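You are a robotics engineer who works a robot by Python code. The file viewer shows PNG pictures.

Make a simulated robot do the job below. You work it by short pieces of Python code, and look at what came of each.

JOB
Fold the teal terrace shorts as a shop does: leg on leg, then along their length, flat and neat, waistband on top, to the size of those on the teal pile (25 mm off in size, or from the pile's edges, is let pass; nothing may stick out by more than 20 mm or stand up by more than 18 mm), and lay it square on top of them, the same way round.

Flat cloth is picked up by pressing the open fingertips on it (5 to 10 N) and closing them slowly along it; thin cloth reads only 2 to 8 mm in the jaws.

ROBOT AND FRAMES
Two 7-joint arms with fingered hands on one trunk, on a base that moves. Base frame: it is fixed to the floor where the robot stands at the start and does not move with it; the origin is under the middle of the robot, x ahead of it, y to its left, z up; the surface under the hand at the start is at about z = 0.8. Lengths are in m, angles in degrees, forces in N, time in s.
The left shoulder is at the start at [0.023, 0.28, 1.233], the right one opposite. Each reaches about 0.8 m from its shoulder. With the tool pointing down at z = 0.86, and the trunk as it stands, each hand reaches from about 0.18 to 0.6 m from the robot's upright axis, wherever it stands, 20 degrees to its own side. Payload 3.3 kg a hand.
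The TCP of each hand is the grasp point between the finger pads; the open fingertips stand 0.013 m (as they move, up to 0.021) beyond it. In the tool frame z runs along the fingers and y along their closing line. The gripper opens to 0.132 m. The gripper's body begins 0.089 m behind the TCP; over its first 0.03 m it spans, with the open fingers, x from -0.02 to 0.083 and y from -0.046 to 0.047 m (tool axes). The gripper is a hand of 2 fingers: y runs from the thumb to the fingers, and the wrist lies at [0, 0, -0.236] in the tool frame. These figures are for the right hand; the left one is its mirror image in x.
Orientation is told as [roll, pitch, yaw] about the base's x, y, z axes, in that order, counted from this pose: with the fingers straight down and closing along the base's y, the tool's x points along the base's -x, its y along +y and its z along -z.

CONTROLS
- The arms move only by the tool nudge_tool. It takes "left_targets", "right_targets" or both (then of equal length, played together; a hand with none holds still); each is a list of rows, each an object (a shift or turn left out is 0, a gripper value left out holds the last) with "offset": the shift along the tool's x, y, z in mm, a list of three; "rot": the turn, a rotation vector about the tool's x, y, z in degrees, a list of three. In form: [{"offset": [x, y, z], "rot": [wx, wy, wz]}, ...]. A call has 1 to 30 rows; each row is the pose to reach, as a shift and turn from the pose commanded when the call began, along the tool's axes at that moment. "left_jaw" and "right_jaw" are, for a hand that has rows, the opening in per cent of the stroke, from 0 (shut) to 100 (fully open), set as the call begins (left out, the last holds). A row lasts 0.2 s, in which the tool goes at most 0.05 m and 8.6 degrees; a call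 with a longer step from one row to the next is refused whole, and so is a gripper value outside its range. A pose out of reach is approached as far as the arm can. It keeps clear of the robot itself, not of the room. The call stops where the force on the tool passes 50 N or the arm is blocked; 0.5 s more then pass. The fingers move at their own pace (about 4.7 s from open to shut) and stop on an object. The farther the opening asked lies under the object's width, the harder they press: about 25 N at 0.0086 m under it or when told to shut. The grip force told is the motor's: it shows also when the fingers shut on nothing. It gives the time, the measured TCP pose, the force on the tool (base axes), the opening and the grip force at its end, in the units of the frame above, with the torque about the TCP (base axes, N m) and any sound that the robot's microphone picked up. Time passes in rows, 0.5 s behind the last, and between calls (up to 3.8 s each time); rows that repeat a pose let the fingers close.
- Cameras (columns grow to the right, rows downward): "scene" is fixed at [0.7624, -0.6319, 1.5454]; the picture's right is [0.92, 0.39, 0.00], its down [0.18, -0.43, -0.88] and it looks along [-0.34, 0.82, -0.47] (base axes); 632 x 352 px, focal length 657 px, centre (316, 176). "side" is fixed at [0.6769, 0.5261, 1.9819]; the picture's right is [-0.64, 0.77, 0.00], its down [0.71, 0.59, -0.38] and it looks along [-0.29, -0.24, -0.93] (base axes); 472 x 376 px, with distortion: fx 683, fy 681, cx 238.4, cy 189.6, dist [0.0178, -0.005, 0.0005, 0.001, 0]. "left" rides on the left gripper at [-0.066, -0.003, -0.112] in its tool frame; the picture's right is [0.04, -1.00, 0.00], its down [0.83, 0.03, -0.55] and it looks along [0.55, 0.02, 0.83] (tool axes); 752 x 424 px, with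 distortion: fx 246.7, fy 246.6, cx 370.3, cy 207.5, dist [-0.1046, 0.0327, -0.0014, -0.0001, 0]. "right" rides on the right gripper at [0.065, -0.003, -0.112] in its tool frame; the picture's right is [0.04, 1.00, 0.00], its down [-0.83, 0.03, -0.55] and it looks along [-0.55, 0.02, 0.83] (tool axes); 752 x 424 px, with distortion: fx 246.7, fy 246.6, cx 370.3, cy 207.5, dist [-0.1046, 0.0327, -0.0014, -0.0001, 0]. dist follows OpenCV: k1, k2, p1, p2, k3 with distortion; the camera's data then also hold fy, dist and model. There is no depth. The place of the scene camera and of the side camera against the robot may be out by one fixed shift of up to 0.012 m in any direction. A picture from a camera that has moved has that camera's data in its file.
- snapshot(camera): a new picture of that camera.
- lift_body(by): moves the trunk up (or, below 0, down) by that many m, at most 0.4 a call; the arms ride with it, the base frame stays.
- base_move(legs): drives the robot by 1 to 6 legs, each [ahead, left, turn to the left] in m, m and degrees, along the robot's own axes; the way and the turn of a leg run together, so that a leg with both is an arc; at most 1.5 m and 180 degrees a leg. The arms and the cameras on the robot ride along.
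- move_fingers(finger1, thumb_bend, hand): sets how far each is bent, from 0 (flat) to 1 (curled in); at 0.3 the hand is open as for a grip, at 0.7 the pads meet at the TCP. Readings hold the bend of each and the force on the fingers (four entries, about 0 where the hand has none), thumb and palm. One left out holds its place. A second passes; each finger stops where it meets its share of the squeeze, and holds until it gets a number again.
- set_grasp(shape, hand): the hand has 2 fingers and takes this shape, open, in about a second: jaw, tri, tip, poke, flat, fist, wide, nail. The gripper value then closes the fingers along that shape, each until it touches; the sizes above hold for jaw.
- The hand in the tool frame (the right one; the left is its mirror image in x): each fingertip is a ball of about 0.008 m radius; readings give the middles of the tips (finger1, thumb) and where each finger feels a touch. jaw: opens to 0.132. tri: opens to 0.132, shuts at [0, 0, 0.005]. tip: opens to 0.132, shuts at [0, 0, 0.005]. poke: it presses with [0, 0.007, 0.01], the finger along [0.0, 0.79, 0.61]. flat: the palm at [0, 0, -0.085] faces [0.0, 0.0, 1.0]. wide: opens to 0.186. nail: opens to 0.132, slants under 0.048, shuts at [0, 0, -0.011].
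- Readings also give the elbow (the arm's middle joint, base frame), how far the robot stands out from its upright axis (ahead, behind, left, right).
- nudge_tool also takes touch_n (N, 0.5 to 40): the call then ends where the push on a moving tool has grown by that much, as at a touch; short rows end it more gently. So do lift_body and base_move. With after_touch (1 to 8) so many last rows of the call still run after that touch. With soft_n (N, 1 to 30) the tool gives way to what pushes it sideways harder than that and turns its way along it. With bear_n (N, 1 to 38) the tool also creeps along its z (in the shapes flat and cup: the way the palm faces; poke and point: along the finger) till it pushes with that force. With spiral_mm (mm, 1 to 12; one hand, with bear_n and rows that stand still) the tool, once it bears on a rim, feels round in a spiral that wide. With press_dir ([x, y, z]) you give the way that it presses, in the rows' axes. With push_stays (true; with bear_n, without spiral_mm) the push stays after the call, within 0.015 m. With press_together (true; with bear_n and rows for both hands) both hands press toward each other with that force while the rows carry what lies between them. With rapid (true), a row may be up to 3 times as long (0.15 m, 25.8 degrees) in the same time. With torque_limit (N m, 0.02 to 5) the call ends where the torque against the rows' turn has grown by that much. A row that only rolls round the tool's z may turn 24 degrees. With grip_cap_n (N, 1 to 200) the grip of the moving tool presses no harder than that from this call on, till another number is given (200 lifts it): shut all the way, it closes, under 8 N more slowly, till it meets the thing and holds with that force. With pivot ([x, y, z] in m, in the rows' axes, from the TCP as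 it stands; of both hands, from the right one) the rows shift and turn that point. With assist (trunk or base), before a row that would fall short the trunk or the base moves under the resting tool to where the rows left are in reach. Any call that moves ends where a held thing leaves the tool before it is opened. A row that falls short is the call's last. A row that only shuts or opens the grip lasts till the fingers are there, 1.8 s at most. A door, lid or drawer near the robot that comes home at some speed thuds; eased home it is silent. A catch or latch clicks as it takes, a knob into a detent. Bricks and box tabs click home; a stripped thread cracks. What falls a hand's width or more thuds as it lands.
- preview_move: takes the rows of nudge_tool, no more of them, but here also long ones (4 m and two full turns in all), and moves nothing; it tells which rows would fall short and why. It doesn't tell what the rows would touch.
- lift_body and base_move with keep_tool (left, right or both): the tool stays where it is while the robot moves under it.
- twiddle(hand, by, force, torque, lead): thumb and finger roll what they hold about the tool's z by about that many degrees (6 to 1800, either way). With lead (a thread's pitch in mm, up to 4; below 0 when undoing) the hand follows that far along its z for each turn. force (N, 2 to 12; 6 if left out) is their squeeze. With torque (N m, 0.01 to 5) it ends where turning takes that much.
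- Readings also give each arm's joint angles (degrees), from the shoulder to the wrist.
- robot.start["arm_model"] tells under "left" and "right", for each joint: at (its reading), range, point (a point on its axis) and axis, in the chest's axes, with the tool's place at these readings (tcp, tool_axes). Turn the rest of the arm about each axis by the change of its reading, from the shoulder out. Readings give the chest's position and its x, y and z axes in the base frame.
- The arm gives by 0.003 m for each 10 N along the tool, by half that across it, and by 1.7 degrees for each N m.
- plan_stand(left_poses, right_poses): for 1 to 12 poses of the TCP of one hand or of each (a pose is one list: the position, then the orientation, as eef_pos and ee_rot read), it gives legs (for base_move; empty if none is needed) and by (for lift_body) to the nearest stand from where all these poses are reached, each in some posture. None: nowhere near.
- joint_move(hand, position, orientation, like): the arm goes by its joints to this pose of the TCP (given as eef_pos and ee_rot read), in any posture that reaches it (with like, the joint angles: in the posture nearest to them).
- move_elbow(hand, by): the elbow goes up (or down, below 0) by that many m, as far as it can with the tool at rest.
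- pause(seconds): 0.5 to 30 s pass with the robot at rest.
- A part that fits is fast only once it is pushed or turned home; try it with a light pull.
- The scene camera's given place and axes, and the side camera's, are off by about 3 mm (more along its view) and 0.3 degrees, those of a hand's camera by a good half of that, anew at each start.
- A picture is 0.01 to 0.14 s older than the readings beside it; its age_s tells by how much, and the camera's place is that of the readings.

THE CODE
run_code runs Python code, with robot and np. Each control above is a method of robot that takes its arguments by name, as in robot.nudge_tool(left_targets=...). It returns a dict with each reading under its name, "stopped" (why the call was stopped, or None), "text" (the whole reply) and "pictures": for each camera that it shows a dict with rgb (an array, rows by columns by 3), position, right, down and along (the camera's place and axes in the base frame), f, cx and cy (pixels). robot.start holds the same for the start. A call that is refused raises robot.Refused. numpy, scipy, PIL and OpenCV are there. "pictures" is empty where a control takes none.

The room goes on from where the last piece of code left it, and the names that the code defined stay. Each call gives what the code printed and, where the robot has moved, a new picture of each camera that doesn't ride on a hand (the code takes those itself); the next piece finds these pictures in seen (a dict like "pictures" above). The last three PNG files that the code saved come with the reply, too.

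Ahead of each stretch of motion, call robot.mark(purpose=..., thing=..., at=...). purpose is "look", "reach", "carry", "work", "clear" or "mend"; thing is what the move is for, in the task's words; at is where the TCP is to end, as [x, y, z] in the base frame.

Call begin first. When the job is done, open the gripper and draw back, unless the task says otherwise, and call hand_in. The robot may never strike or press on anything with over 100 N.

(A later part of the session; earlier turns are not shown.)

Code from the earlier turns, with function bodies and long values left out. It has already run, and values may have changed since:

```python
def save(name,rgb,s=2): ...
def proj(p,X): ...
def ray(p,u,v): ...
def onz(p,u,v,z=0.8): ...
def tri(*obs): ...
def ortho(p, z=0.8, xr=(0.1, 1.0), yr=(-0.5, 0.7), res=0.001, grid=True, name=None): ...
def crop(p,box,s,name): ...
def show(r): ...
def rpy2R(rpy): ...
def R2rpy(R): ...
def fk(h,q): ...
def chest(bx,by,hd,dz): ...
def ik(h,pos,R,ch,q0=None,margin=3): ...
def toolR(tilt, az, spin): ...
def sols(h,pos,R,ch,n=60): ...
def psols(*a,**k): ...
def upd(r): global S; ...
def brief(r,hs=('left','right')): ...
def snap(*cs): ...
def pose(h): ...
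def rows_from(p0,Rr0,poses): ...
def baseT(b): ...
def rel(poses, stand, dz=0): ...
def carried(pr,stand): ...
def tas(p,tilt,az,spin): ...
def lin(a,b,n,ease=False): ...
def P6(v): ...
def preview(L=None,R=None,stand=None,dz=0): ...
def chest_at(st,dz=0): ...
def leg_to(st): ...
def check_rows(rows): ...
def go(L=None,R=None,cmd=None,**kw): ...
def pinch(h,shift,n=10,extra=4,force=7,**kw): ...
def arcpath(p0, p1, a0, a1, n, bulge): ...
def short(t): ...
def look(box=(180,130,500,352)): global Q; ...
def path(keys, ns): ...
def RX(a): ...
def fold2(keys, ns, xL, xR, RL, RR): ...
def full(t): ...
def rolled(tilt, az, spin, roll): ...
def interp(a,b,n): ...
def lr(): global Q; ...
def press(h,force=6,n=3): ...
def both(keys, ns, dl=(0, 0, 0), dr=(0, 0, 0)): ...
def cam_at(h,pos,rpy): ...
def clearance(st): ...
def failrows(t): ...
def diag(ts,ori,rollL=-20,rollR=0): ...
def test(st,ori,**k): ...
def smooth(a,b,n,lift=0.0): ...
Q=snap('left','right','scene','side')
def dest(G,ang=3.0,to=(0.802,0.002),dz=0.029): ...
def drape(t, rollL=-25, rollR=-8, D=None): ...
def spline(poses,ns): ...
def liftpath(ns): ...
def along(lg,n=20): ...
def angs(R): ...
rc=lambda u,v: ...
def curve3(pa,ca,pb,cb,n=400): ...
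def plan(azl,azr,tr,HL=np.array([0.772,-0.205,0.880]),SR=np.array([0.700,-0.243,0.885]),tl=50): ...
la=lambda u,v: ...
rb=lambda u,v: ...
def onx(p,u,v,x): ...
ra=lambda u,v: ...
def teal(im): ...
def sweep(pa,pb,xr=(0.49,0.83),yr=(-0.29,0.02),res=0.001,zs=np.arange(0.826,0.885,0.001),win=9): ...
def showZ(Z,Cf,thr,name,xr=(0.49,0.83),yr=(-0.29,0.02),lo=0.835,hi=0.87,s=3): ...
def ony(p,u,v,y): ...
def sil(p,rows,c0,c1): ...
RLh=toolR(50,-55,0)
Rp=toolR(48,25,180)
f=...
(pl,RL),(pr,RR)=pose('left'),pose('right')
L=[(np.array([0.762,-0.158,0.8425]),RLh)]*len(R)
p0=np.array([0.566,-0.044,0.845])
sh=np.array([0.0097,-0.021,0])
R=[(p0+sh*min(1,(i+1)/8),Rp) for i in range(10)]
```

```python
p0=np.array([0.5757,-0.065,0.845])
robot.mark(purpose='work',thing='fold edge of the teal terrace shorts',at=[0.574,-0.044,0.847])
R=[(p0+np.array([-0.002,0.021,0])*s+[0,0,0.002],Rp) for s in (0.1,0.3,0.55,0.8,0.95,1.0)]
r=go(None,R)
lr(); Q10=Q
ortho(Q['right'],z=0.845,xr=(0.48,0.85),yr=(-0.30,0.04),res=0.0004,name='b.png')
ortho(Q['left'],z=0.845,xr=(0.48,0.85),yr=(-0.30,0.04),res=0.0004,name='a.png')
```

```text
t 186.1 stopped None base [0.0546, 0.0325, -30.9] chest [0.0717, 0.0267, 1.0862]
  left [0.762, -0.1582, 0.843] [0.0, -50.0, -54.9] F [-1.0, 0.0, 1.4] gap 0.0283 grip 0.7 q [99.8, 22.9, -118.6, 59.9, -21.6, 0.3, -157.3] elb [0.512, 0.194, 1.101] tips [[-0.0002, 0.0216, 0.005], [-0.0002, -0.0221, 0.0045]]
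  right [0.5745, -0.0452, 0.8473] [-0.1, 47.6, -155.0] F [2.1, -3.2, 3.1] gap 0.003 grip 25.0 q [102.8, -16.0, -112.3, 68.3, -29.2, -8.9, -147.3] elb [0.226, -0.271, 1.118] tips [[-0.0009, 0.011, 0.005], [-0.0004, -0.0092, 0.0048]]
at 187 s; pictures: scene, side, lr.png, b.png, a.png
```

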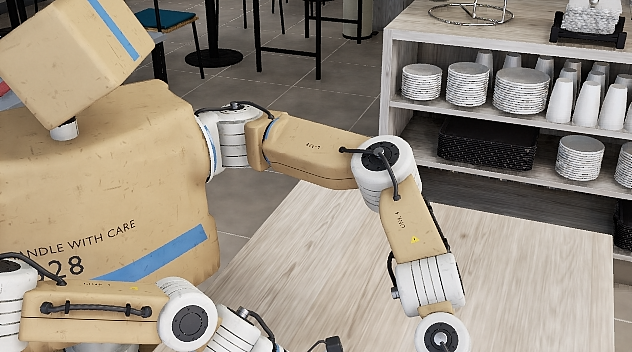

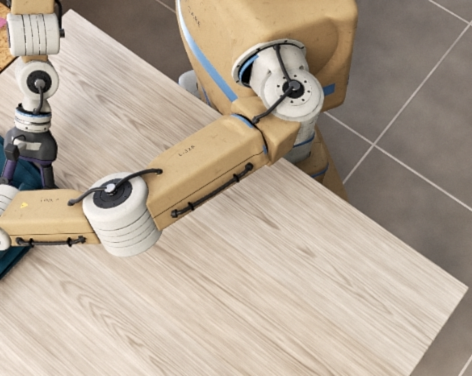

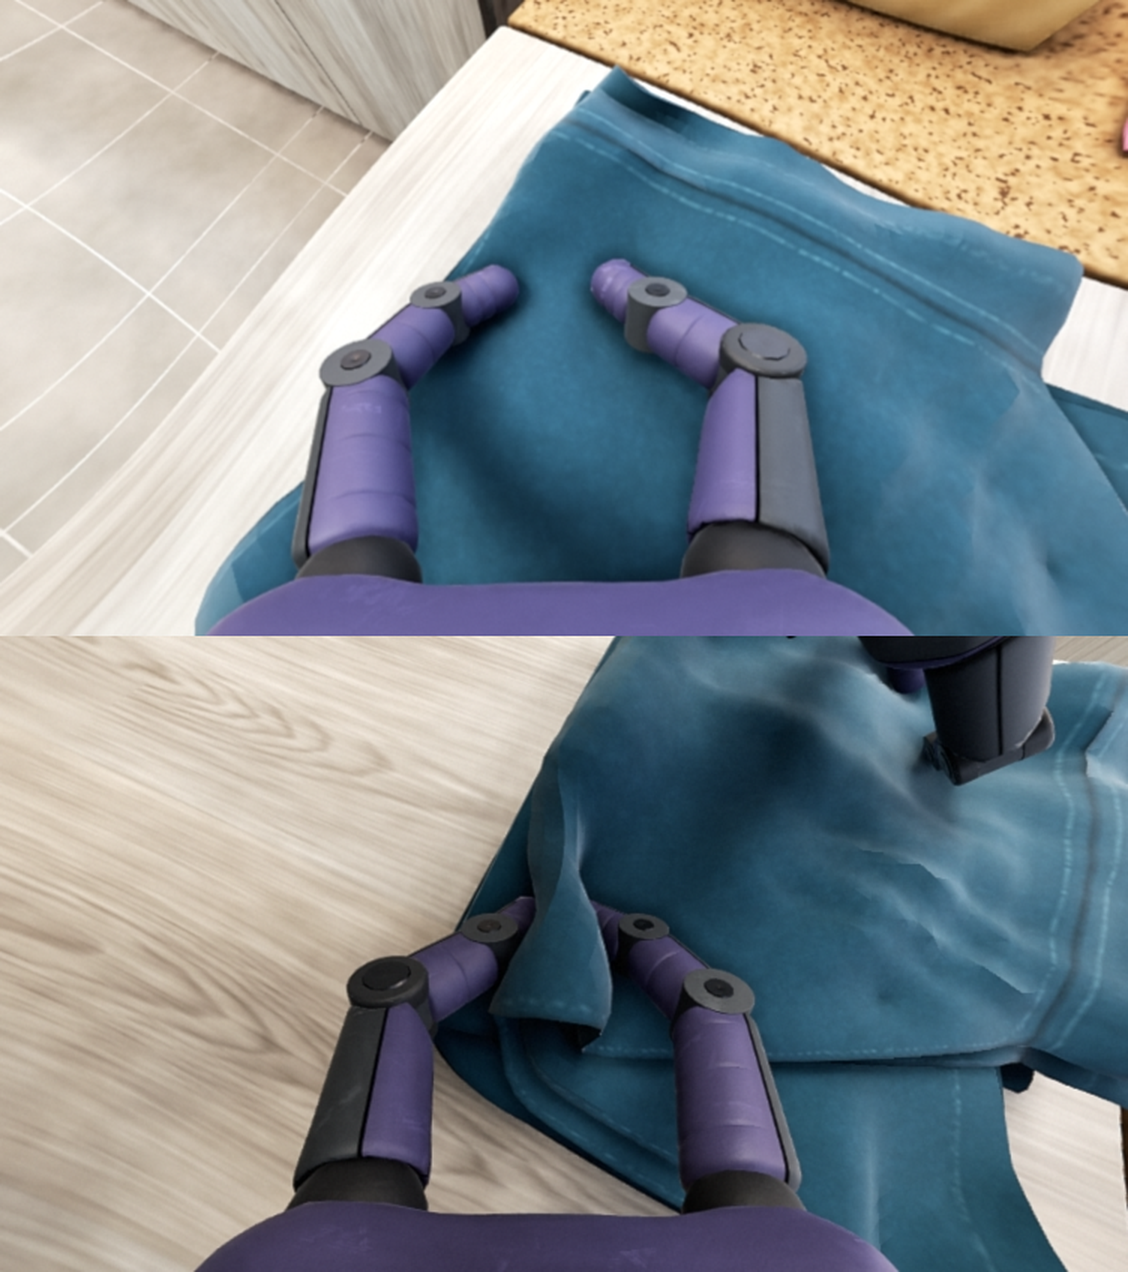

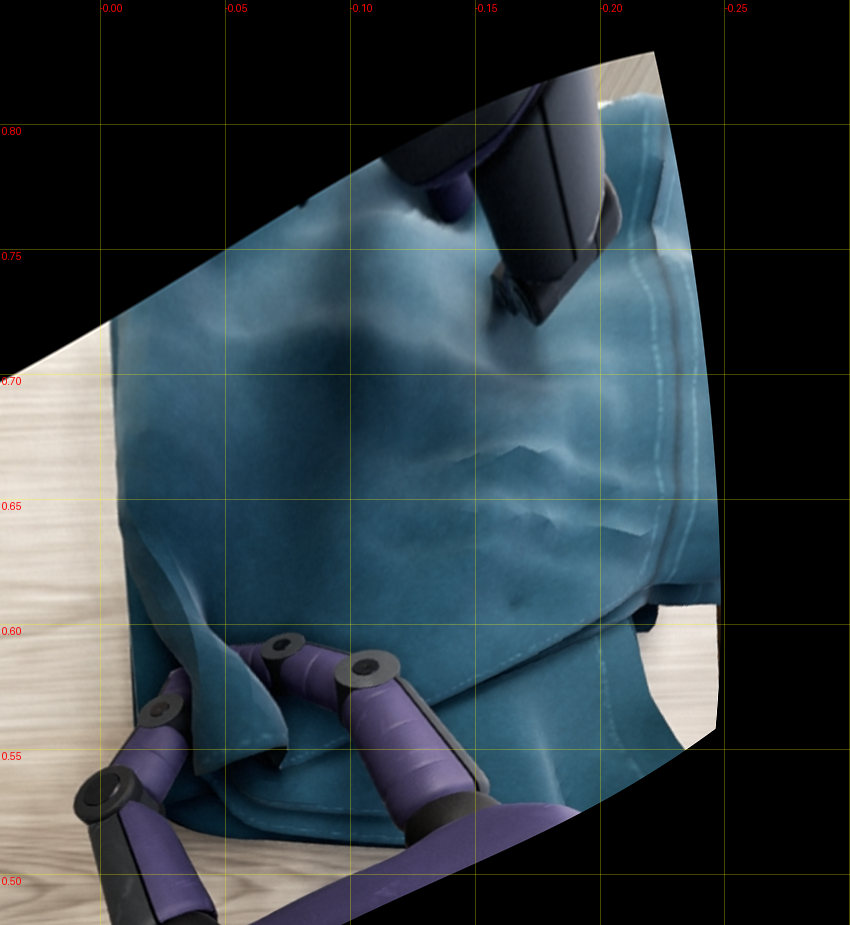

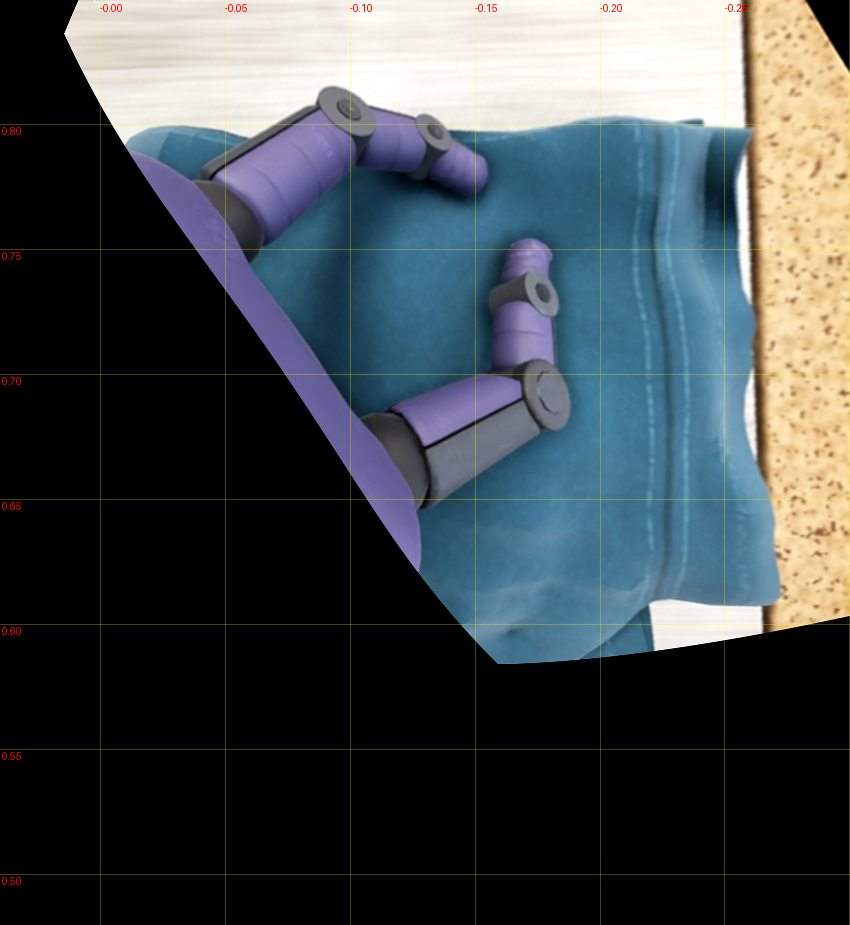

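```python
(pl,RL),(pr,RR)=pose('left'),pose('right')
p0=np.array([0.574,-0.0445,0.847]); sh=np.array([-0.0097,0.021,0.0])
R=[(p0+sh*(i+1)/8,Rp) for i in range(8)]
R2=spline([R[-1],(p0+sh+[-0.002,0.008,0.012],Rp),(p0+sh+[-0.008,0.002,0.042],Rp),(np.array([0.53,-0.16,0.91]),toolR(55,15,180))],[2,2,7])
f=failrows(preview(None,R+R2)['text']); print(f)
if not f:
    robot.mark(purpose='clear',thing='fold edge of the teal terrace shorts',at=[0.53,-0.16,0.91])
    r=go(None,R+R2,right_jaw=40)
    lr(); Q11=Q
    ortho(Q['right'],z=0.845,xr=(0.48,0.85),yr=(-0.30,0.04),res=0.0004,name='b.png')
```

```text
{}
t 196.2 stopped None base [0.0546, 0.0325, -30.9] chest [0.0713, 0.0262, 1.0871]
  left [0.7619, -0.1582, 0.8423] [0.0, -50.0, -54.9] F [0.4, -0.9, 1.1] gap 0.0283 grip 0.6 q [99.6, 22.9, -118.6, 59.9, -21.4, 0.2, -157.3] elb [0.512, 0.194, 1.101] tips [[-0.0002, 0.0216, 0.005], [-0.0005, -0.021, 0.004]]
  right [0.5287, -0.1596, 0.9085] [-0.4, 55.1, -165.2] F [0.7, -0.2, 2.4] gap 0.0527 grip 0.0 q [104.5, 10.3, -102.5, 99.5, -35.0, -27.9, -145.0] elb [0.173, -0.391, 1.135] tips [[-0.0005, 0.0341, 0.0052], [-0.0005, -0.036, 0.0044]]
at 196 s; pictures: scene, side, lr.png, b.png
```

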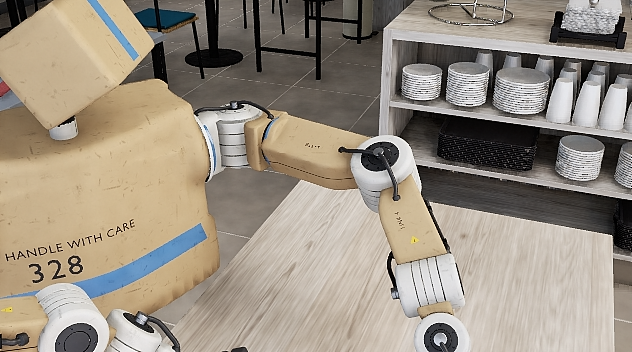

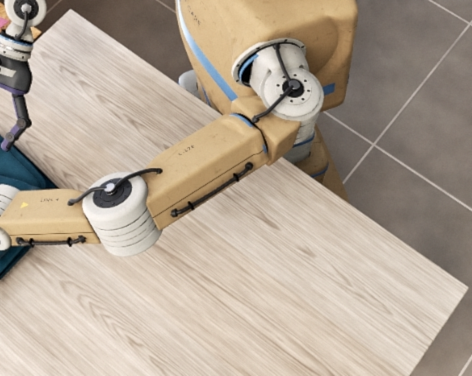

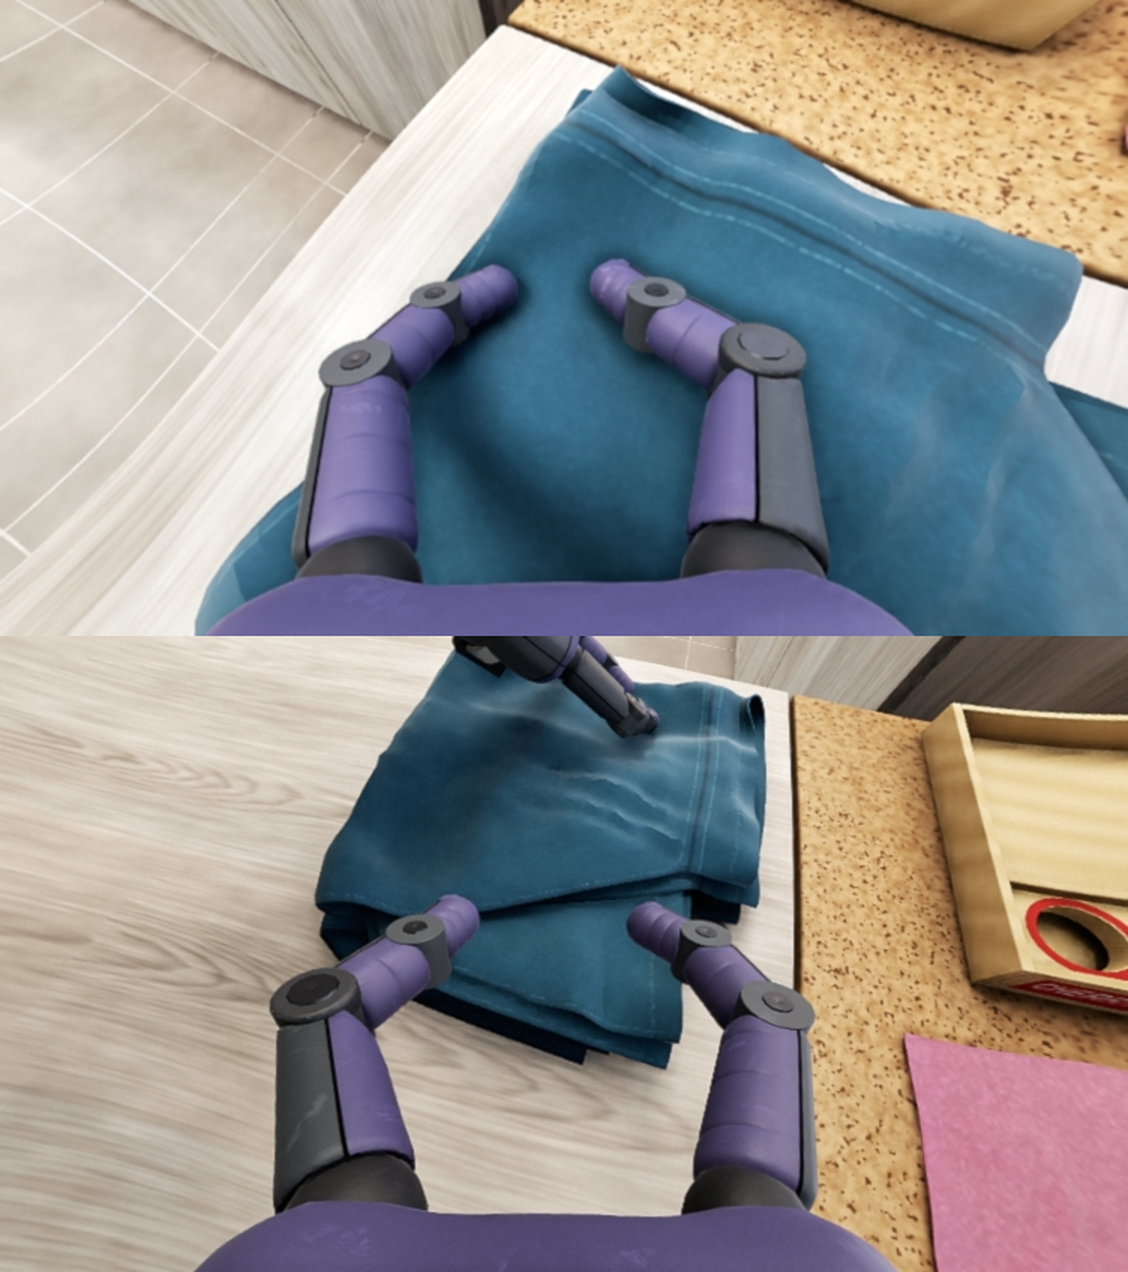

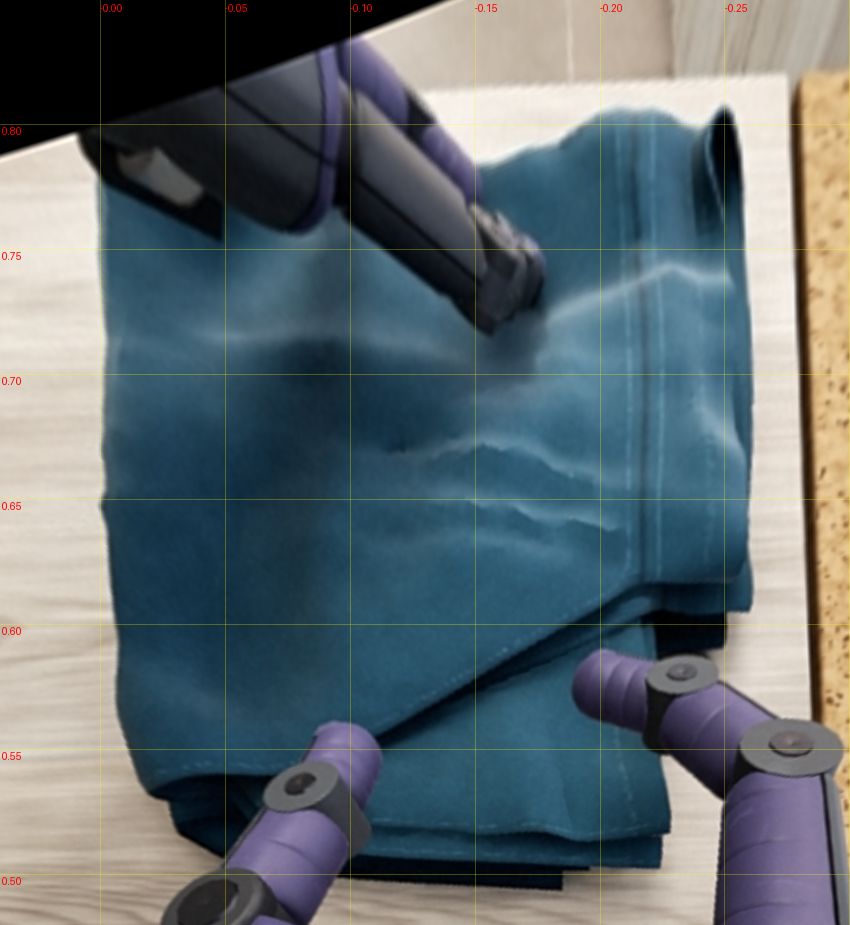

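```python
crop(Q['left'],(380,20,752,300),3,'a.png')
crop(Q['right'],(400,20,540,310),5,'b.png')
Z2,Cf2=sweep(Q11['left'],Q11['right']); showZ(Z2,Cf2,0.4,'c.png')
print(Q['left']['position'],Q['right']['position'])
```

```text
[ 0.7351 -0.1237  0.9649] [ 0.4777 -0.1707  1.0262]
at 196 s; pictures: a.png, b.png, c.png
```

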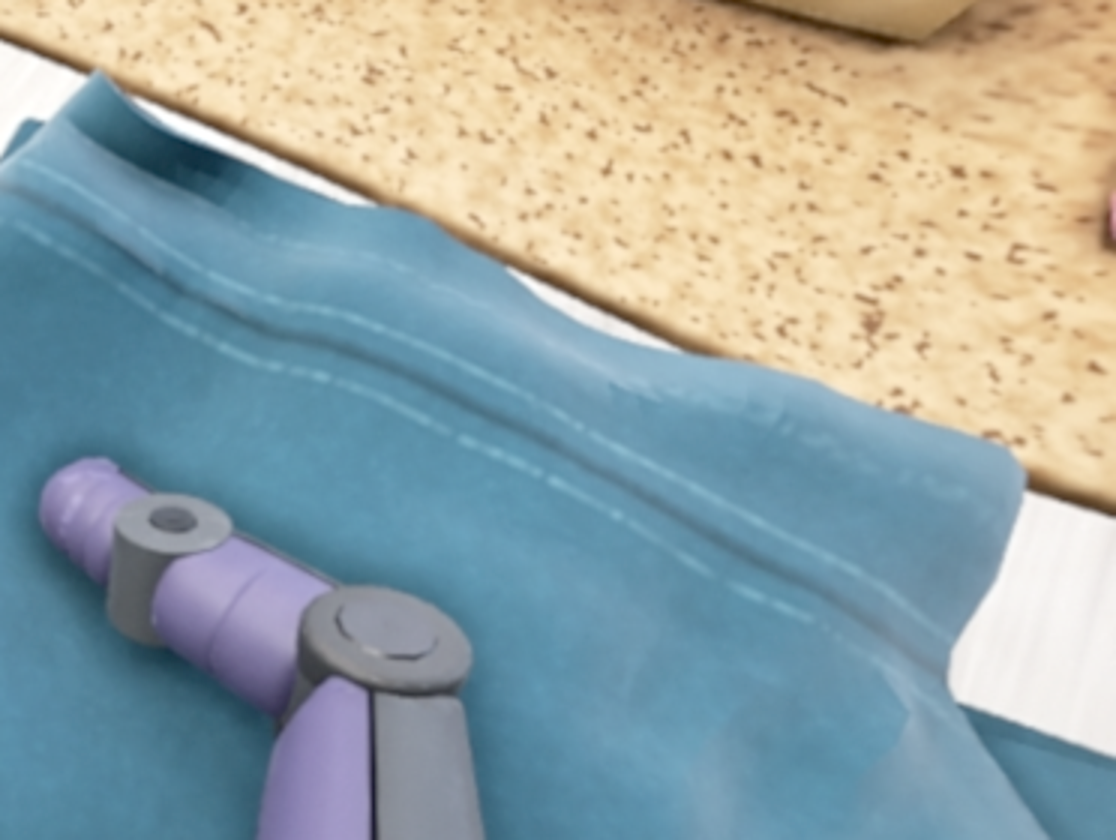

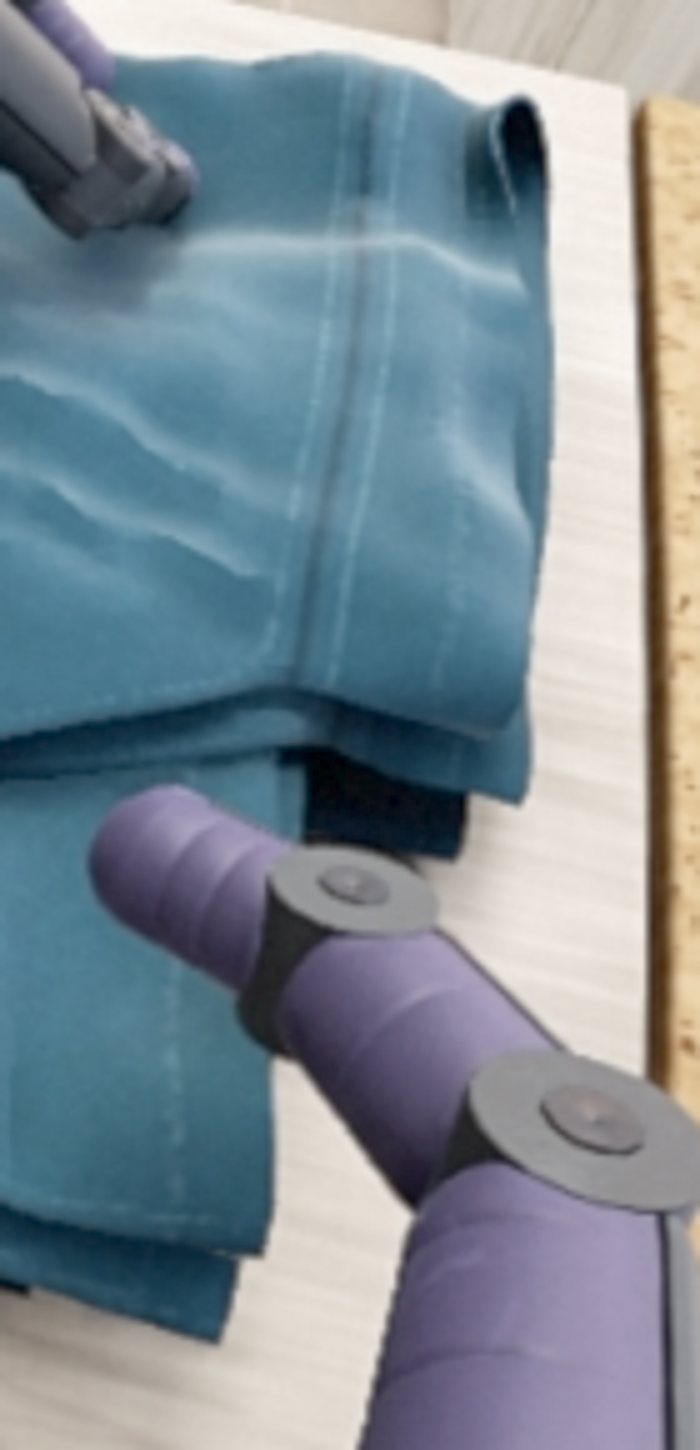

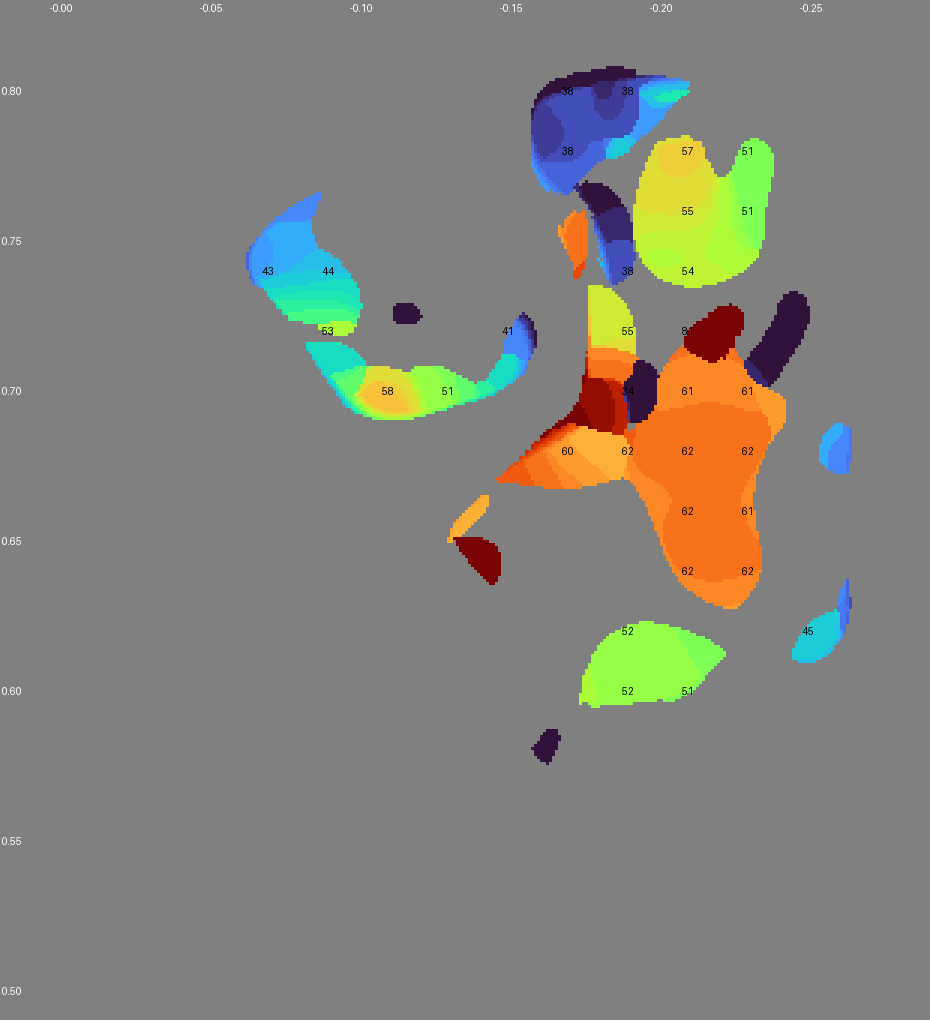

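```python
L_,R_=Q['left'],Q['right']
print(tri((L_,412.7,43.3),(R_,504,39.4)),tri((L_,720,175),(R_,503,160)),tri((L_,696,244),(R_,459,157)))
(pl,RL),(pr,RR)=pose('left'),pose('right')
Rf=toolR(50,-85,0)
A=np.array([0.748,-0.020,0.8435]); B=np.array([0.648,-0.022,0.8435]); up=np.array([0,0,0.038])
L1=spline([(pl,RL),(pl+[0,0.003,0.03],RL),(np.array([0.755,-0.08,0.895]),toolR(50,-72,0)),(A+up,Rf),(A+[0,0,0.008],Rf),(A,Rf)],[3,4,4,3,2])
L2=spline([(A,Rf),(A+[-0.004,0,0.028],Rf),((A+B)/2+[0,0,0.042],Rf),(B+[0.004,0,0.028],Rf),(B+[0,0,0.007],Rf),(B,Rf)],[2,2,2,2,2])
f=failrows(preview(L1+L2,None)['text']); print(f,check_rows(rows_from(pl,RL,L1+L2)))
if not f:
    robot.mark(purpose='work',thing='fold edge of the teal terrace shorts',at=[float(v) for v in A])
    r=go(L1,None,left_jaw=32)
    lr(); Q12=Q
```

```text
(array([ 0.7905, -0.2466,  0.855 ]), [0.0019, 0.0019]) (array([ 0.6205, -0.2547,  0.8546]), [0.0018, 0.0018]) (array([ 0.6148, -0.2184,  0.8493]), [0.002, 0.002])
{'l': ([21, 22, 23, 24, 25, 26], 'joint 3, 7 at its end (1 is ')} [28.3  5.6]
at 196 s; pictures: scene, side
```

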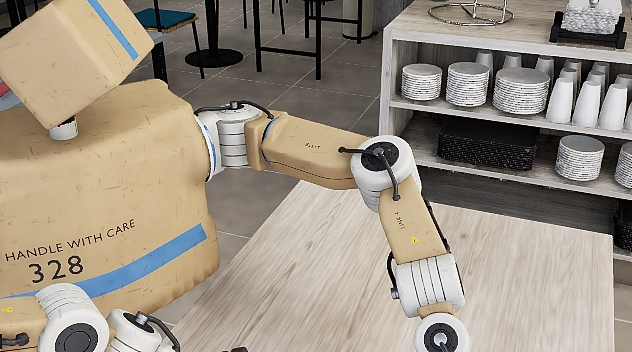

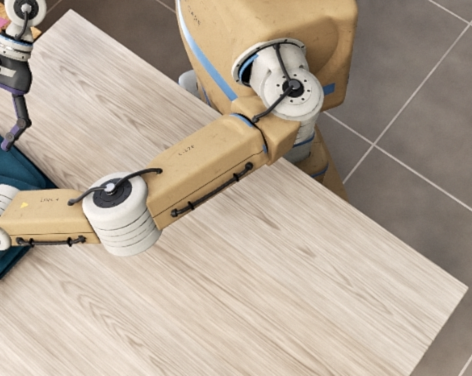

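```python
def pats(tl,azA,azB,C=None):
    Ra,Rb=toolR(tl,azA,0),toolR(tl,azB,0)
    L1=spline([(pl,RL),(pl+[0,0.003,0.03],RL),(np.array([0.755,-0.08,0.895]),toolR(tl,(azA-55)/2,0)),(A+up,Ra),(A+[0,0,0.008],Ra),(A,Ra)],[3,4,4,3,2])
    L2=spline([(A,Ra),(A+[-0.004,0,0.028],Ra),((A+B)/2+[0,0,0.042],toolR(tl,(azA+azB)/2,0)),(B+[0.004,0,0.028],Rb),(B+[0,0,0.007],Rb),(B,Rb)],[2,2,2,2,2])
    return L1,L2
for tl,a,b in ((50,-80,-75),(50,-78,-70),(40,-82,-80),(40,-82,-75),(35,-85,-80)):
    L1,L2=pats(tl,a,b); print(tl,a,b,failrows(preview(L1+L2,None)['text']))
```

```text
50 -80 -75 {}
50 -78 -70 {}
40 -82 -80 {}
40 -82 -75 {}
35 -85 -80 {}
at 196 s; pictures: scene, side
```

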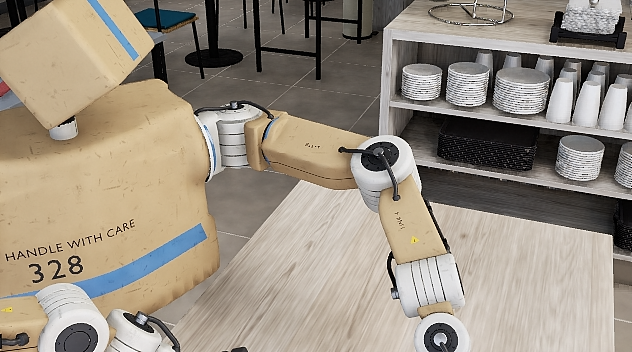

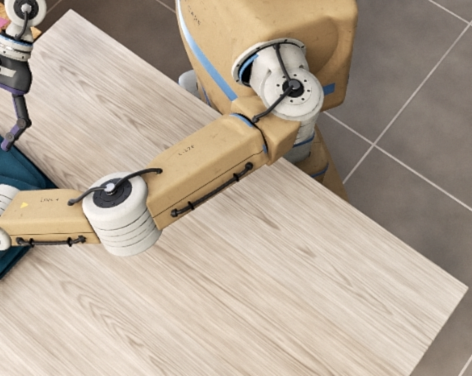

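```python
A=np.array([0.748,-0.021,0.844]); B=np.array([0.648,-0.022,0.844])
L1,L2=pats(45,-80,-77); f=failrows(preview(L1+L2,None)['text']); print(f)
if not f:
    robot.mark(purpose='reach',thing='fold edge of the teal terrace shorts',at=[float(v) for v in A+up])
    r=go(L1[:11],None,left_jaw=32)
    lr(); Q12=Q
    ortho(Q['left'],z=0.85,xr=(0.48,0.85),yr=(-0.30,0.04),res=0.0004,name='a.png')
    ortho(Q['right'],z=0.85,xr=(0.48,0.85),yr=(-0.30,0.04),res=0.0004,name='b.png')
```

```text
{}
t 199.0 stopped None base [0.0546, 0.0325, -30.9] chest [0.0717, 0.0272, 1.0871]
  left [0.748, -0.0199, 0.8818] [0.2, -45.1, -80.2] F [-0.2, -0.2, 0.0] gap 0.0421 grip 0.0 q [115.4, 40.3, -139.4, 66.0, -10.1, 35.9, -173.8] elb [0.51, 0.292, 1.153] tips [[0.0004, 0.0288, 0.0051], [0.0002, -0.0284, 0.0049]]
  right [0.5289, -0.1587, 0.9087] [-0.3, 55.0, -165.2] F [1.0, 0.0, 3.2] gap 0.0527 grip 0.1 q [104.5, 10.2, -102.4, 99.5, -35.1, -28.0, -144.7] elb [0.174, -0.391, 1.135] tips [[-0.0005, 0.0341, 0.0052], [-0.0005, -0.036, 0.0044]]
at 199 s; pictures: scene, side, lr.png, a.png, b.png
```

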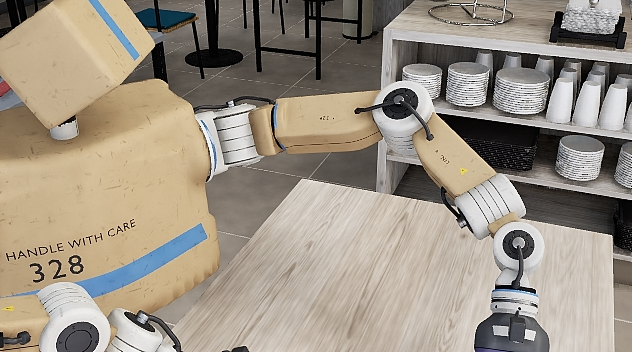

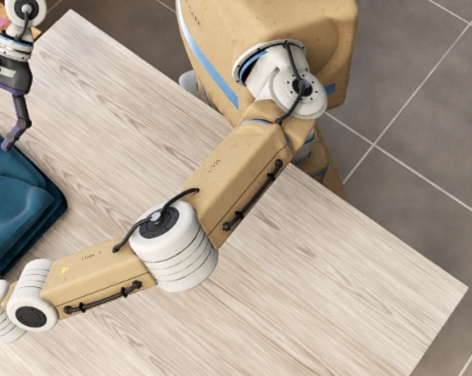

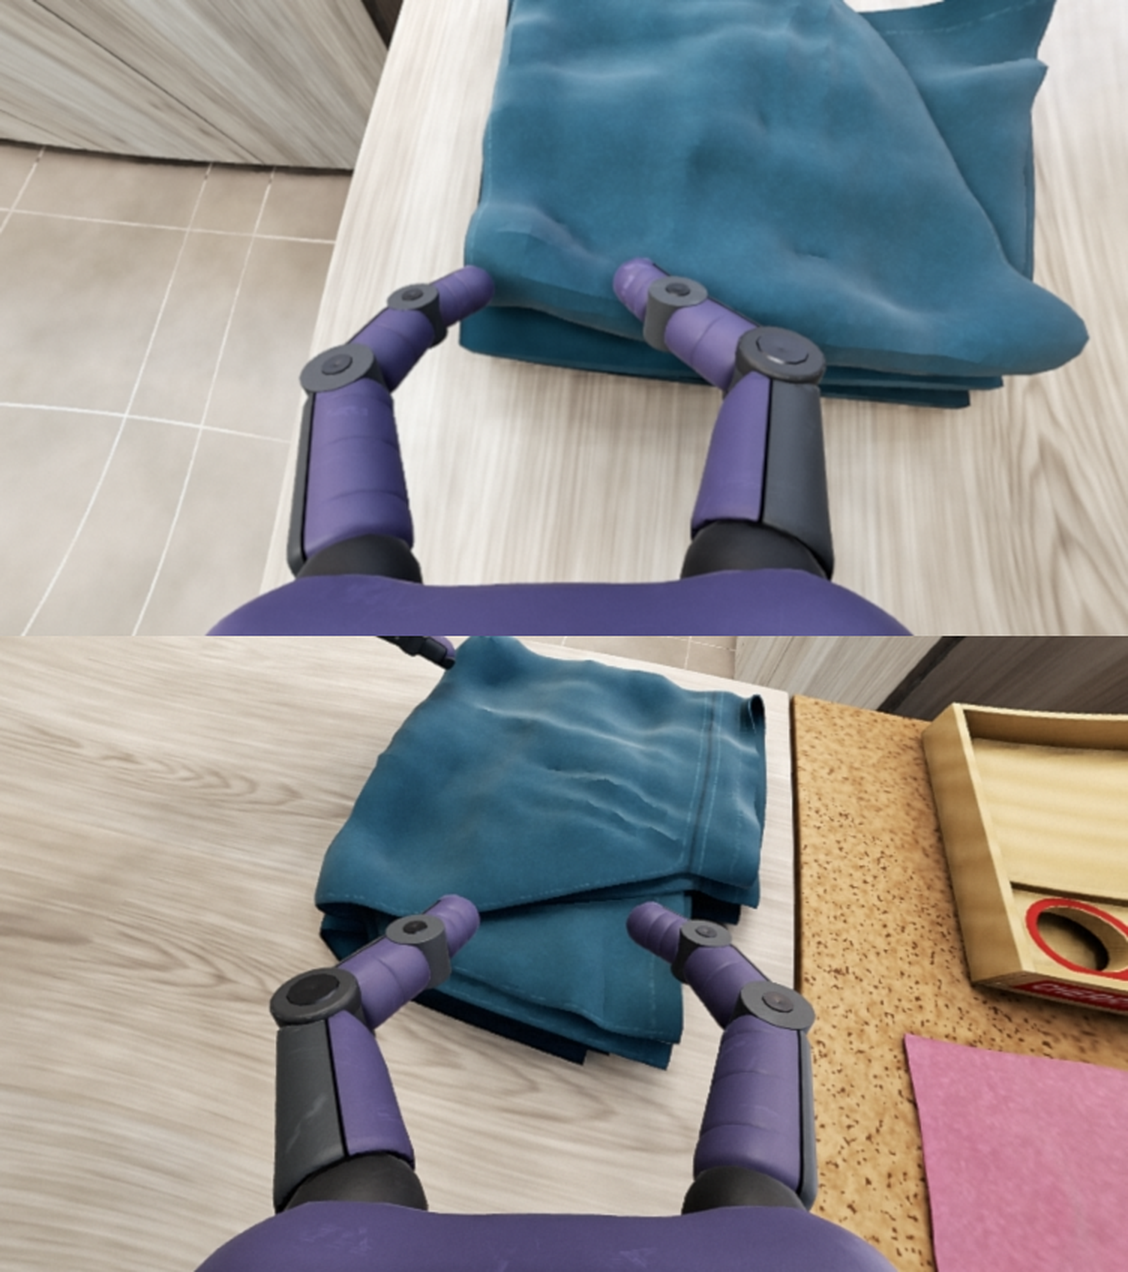

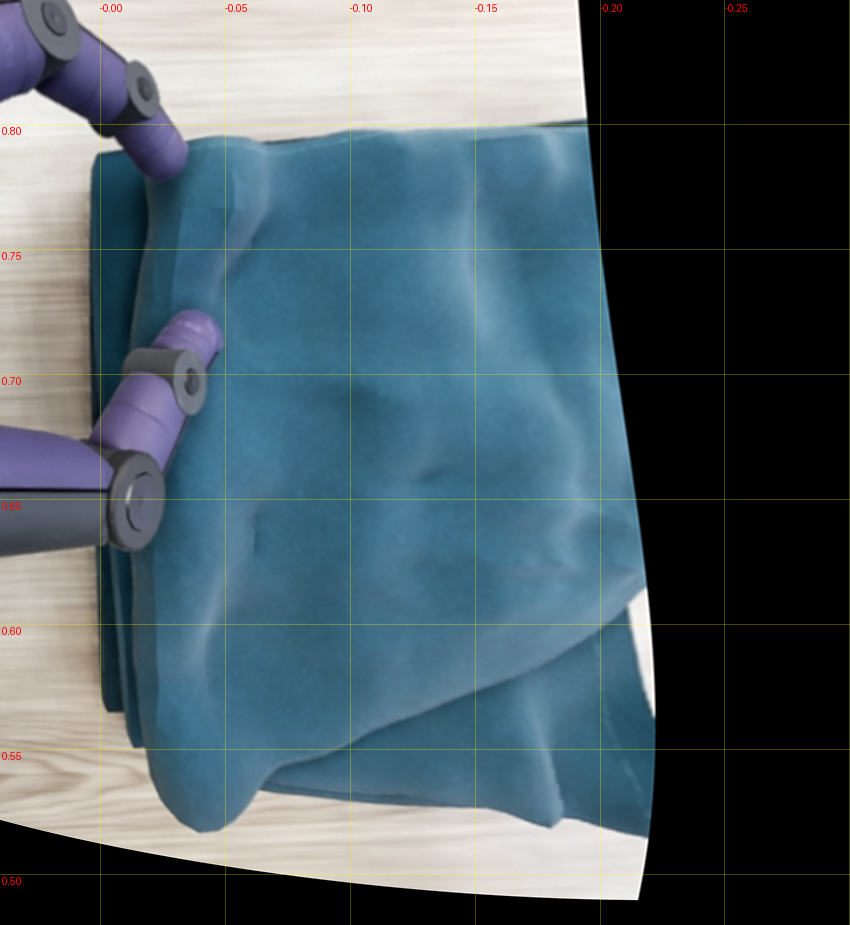

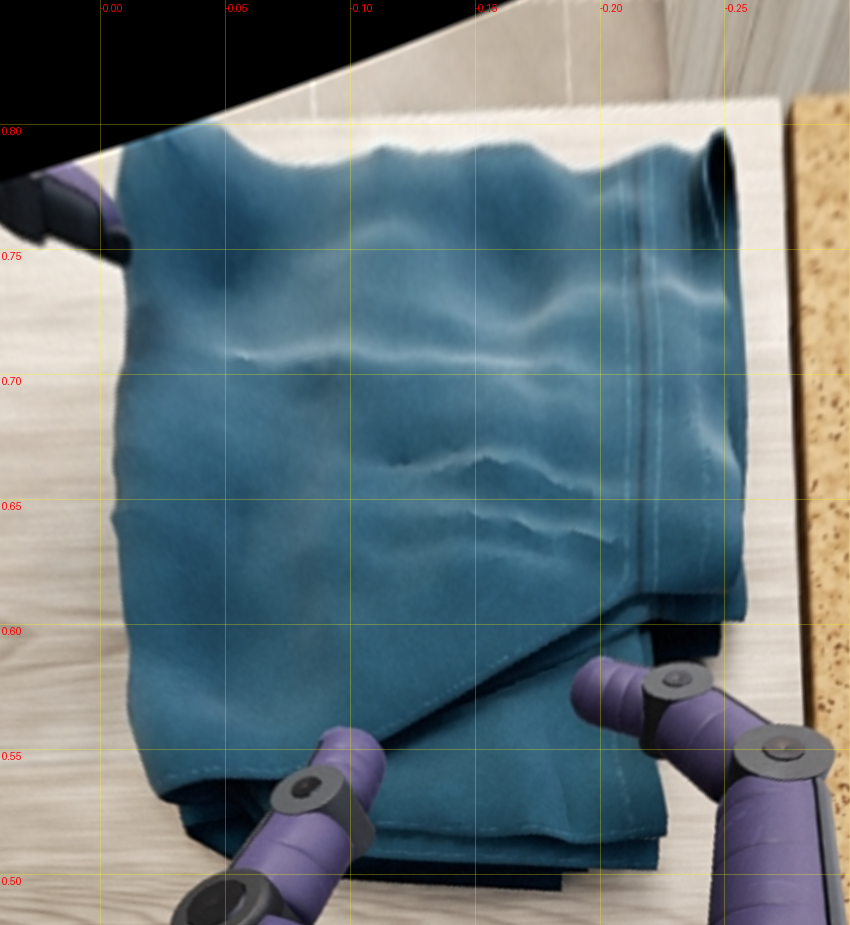

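```python
(pl,RL),(pr,RR)=pose('left'),pose('right')
A=np.array([0.748,-0.030,0.8435]); B=np.array([0.654,-0.025,0.8435]); C=np.array([0.576,-0.027,0.8435])
Ra,Rb,Rc=toolR(45,-79,0),toolR(45,-74,0),toolR(45,-66,0)
def hop(P,Rp_,Q_,Rq_):
    return spline([(P,Rp_),(P+[-0.004,0,0.028],Rp_),((P+Q_)/2+[0,0,0.042],interp((P,Rp_),(Q_,Rq_),2)[0][1]),(Q_+[0.003,0,0.028],Rq_),(Q_+[0,0,0.007],Rq_),(Q_,Rq_)],[2,2,2,2,2])
L1=spline([(pl,RL),(A+[0,0,0.025],Ra),(A+[0,0,0.007],Ra),(A,Ra)],[2,2,2])
L=L1+[(A,Ra)]+hop(A,Ra,B,Rb)+[(B,Rb)]+hop(B,Rb,C,Rc)
f=failrows(preview(L,None)['text']); print(f,len(L),check_rows(rows_from(pl,RL,L)))
if not f:
    robot.mark(purpose='work',thing='fold edge of the teal terrace shorts',at=[float(v) for v in C])
    r=go(L,None)
    lr(); Q13=Q
    ortho(Q['right'],z=0.85,xr=(0.48,0.85),yr=(-0.30,0.04),res=0.0004,name='b.png')
```

```text
{} 28 [27.2  2.5]
t 205.0 stopped None base [0.0546, 0.0325, -30.9] chest [0.0708, 0.0274, 1.0862]
  left [0.5753, -0.0272, 0.8446] [-0.1, -45.0, -66.1] F [-0.3, -0.4, 1.7] gap 0.0426 grip 0.0 q [115.3, 54.9, -125.2, 123.4, -28.0, -20.0, -157.7] elb [0.497, 0.36, 1.139] tips [[0.0004, 0.0288, 0.0051], [-0.0002, -0.0296, 0.0053]]
  right [0.5288, -0.1585, 0.9088] [-0.2, 55.0, -165.2] F [0.9, 0.3, 2.8] gap 0.0527 grip 0.1 q [104.6, 10.2, -102.4, 99.4, -35.2, -27.8, -144.7] elb [0.174, -0.391, 1.1339] tips [[-0.0005, 0.0341, 0.0052], [-0.0005, -0.036, 0.0044]]
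at 205 s; pictures: scene, side, lr.png, b.png
```

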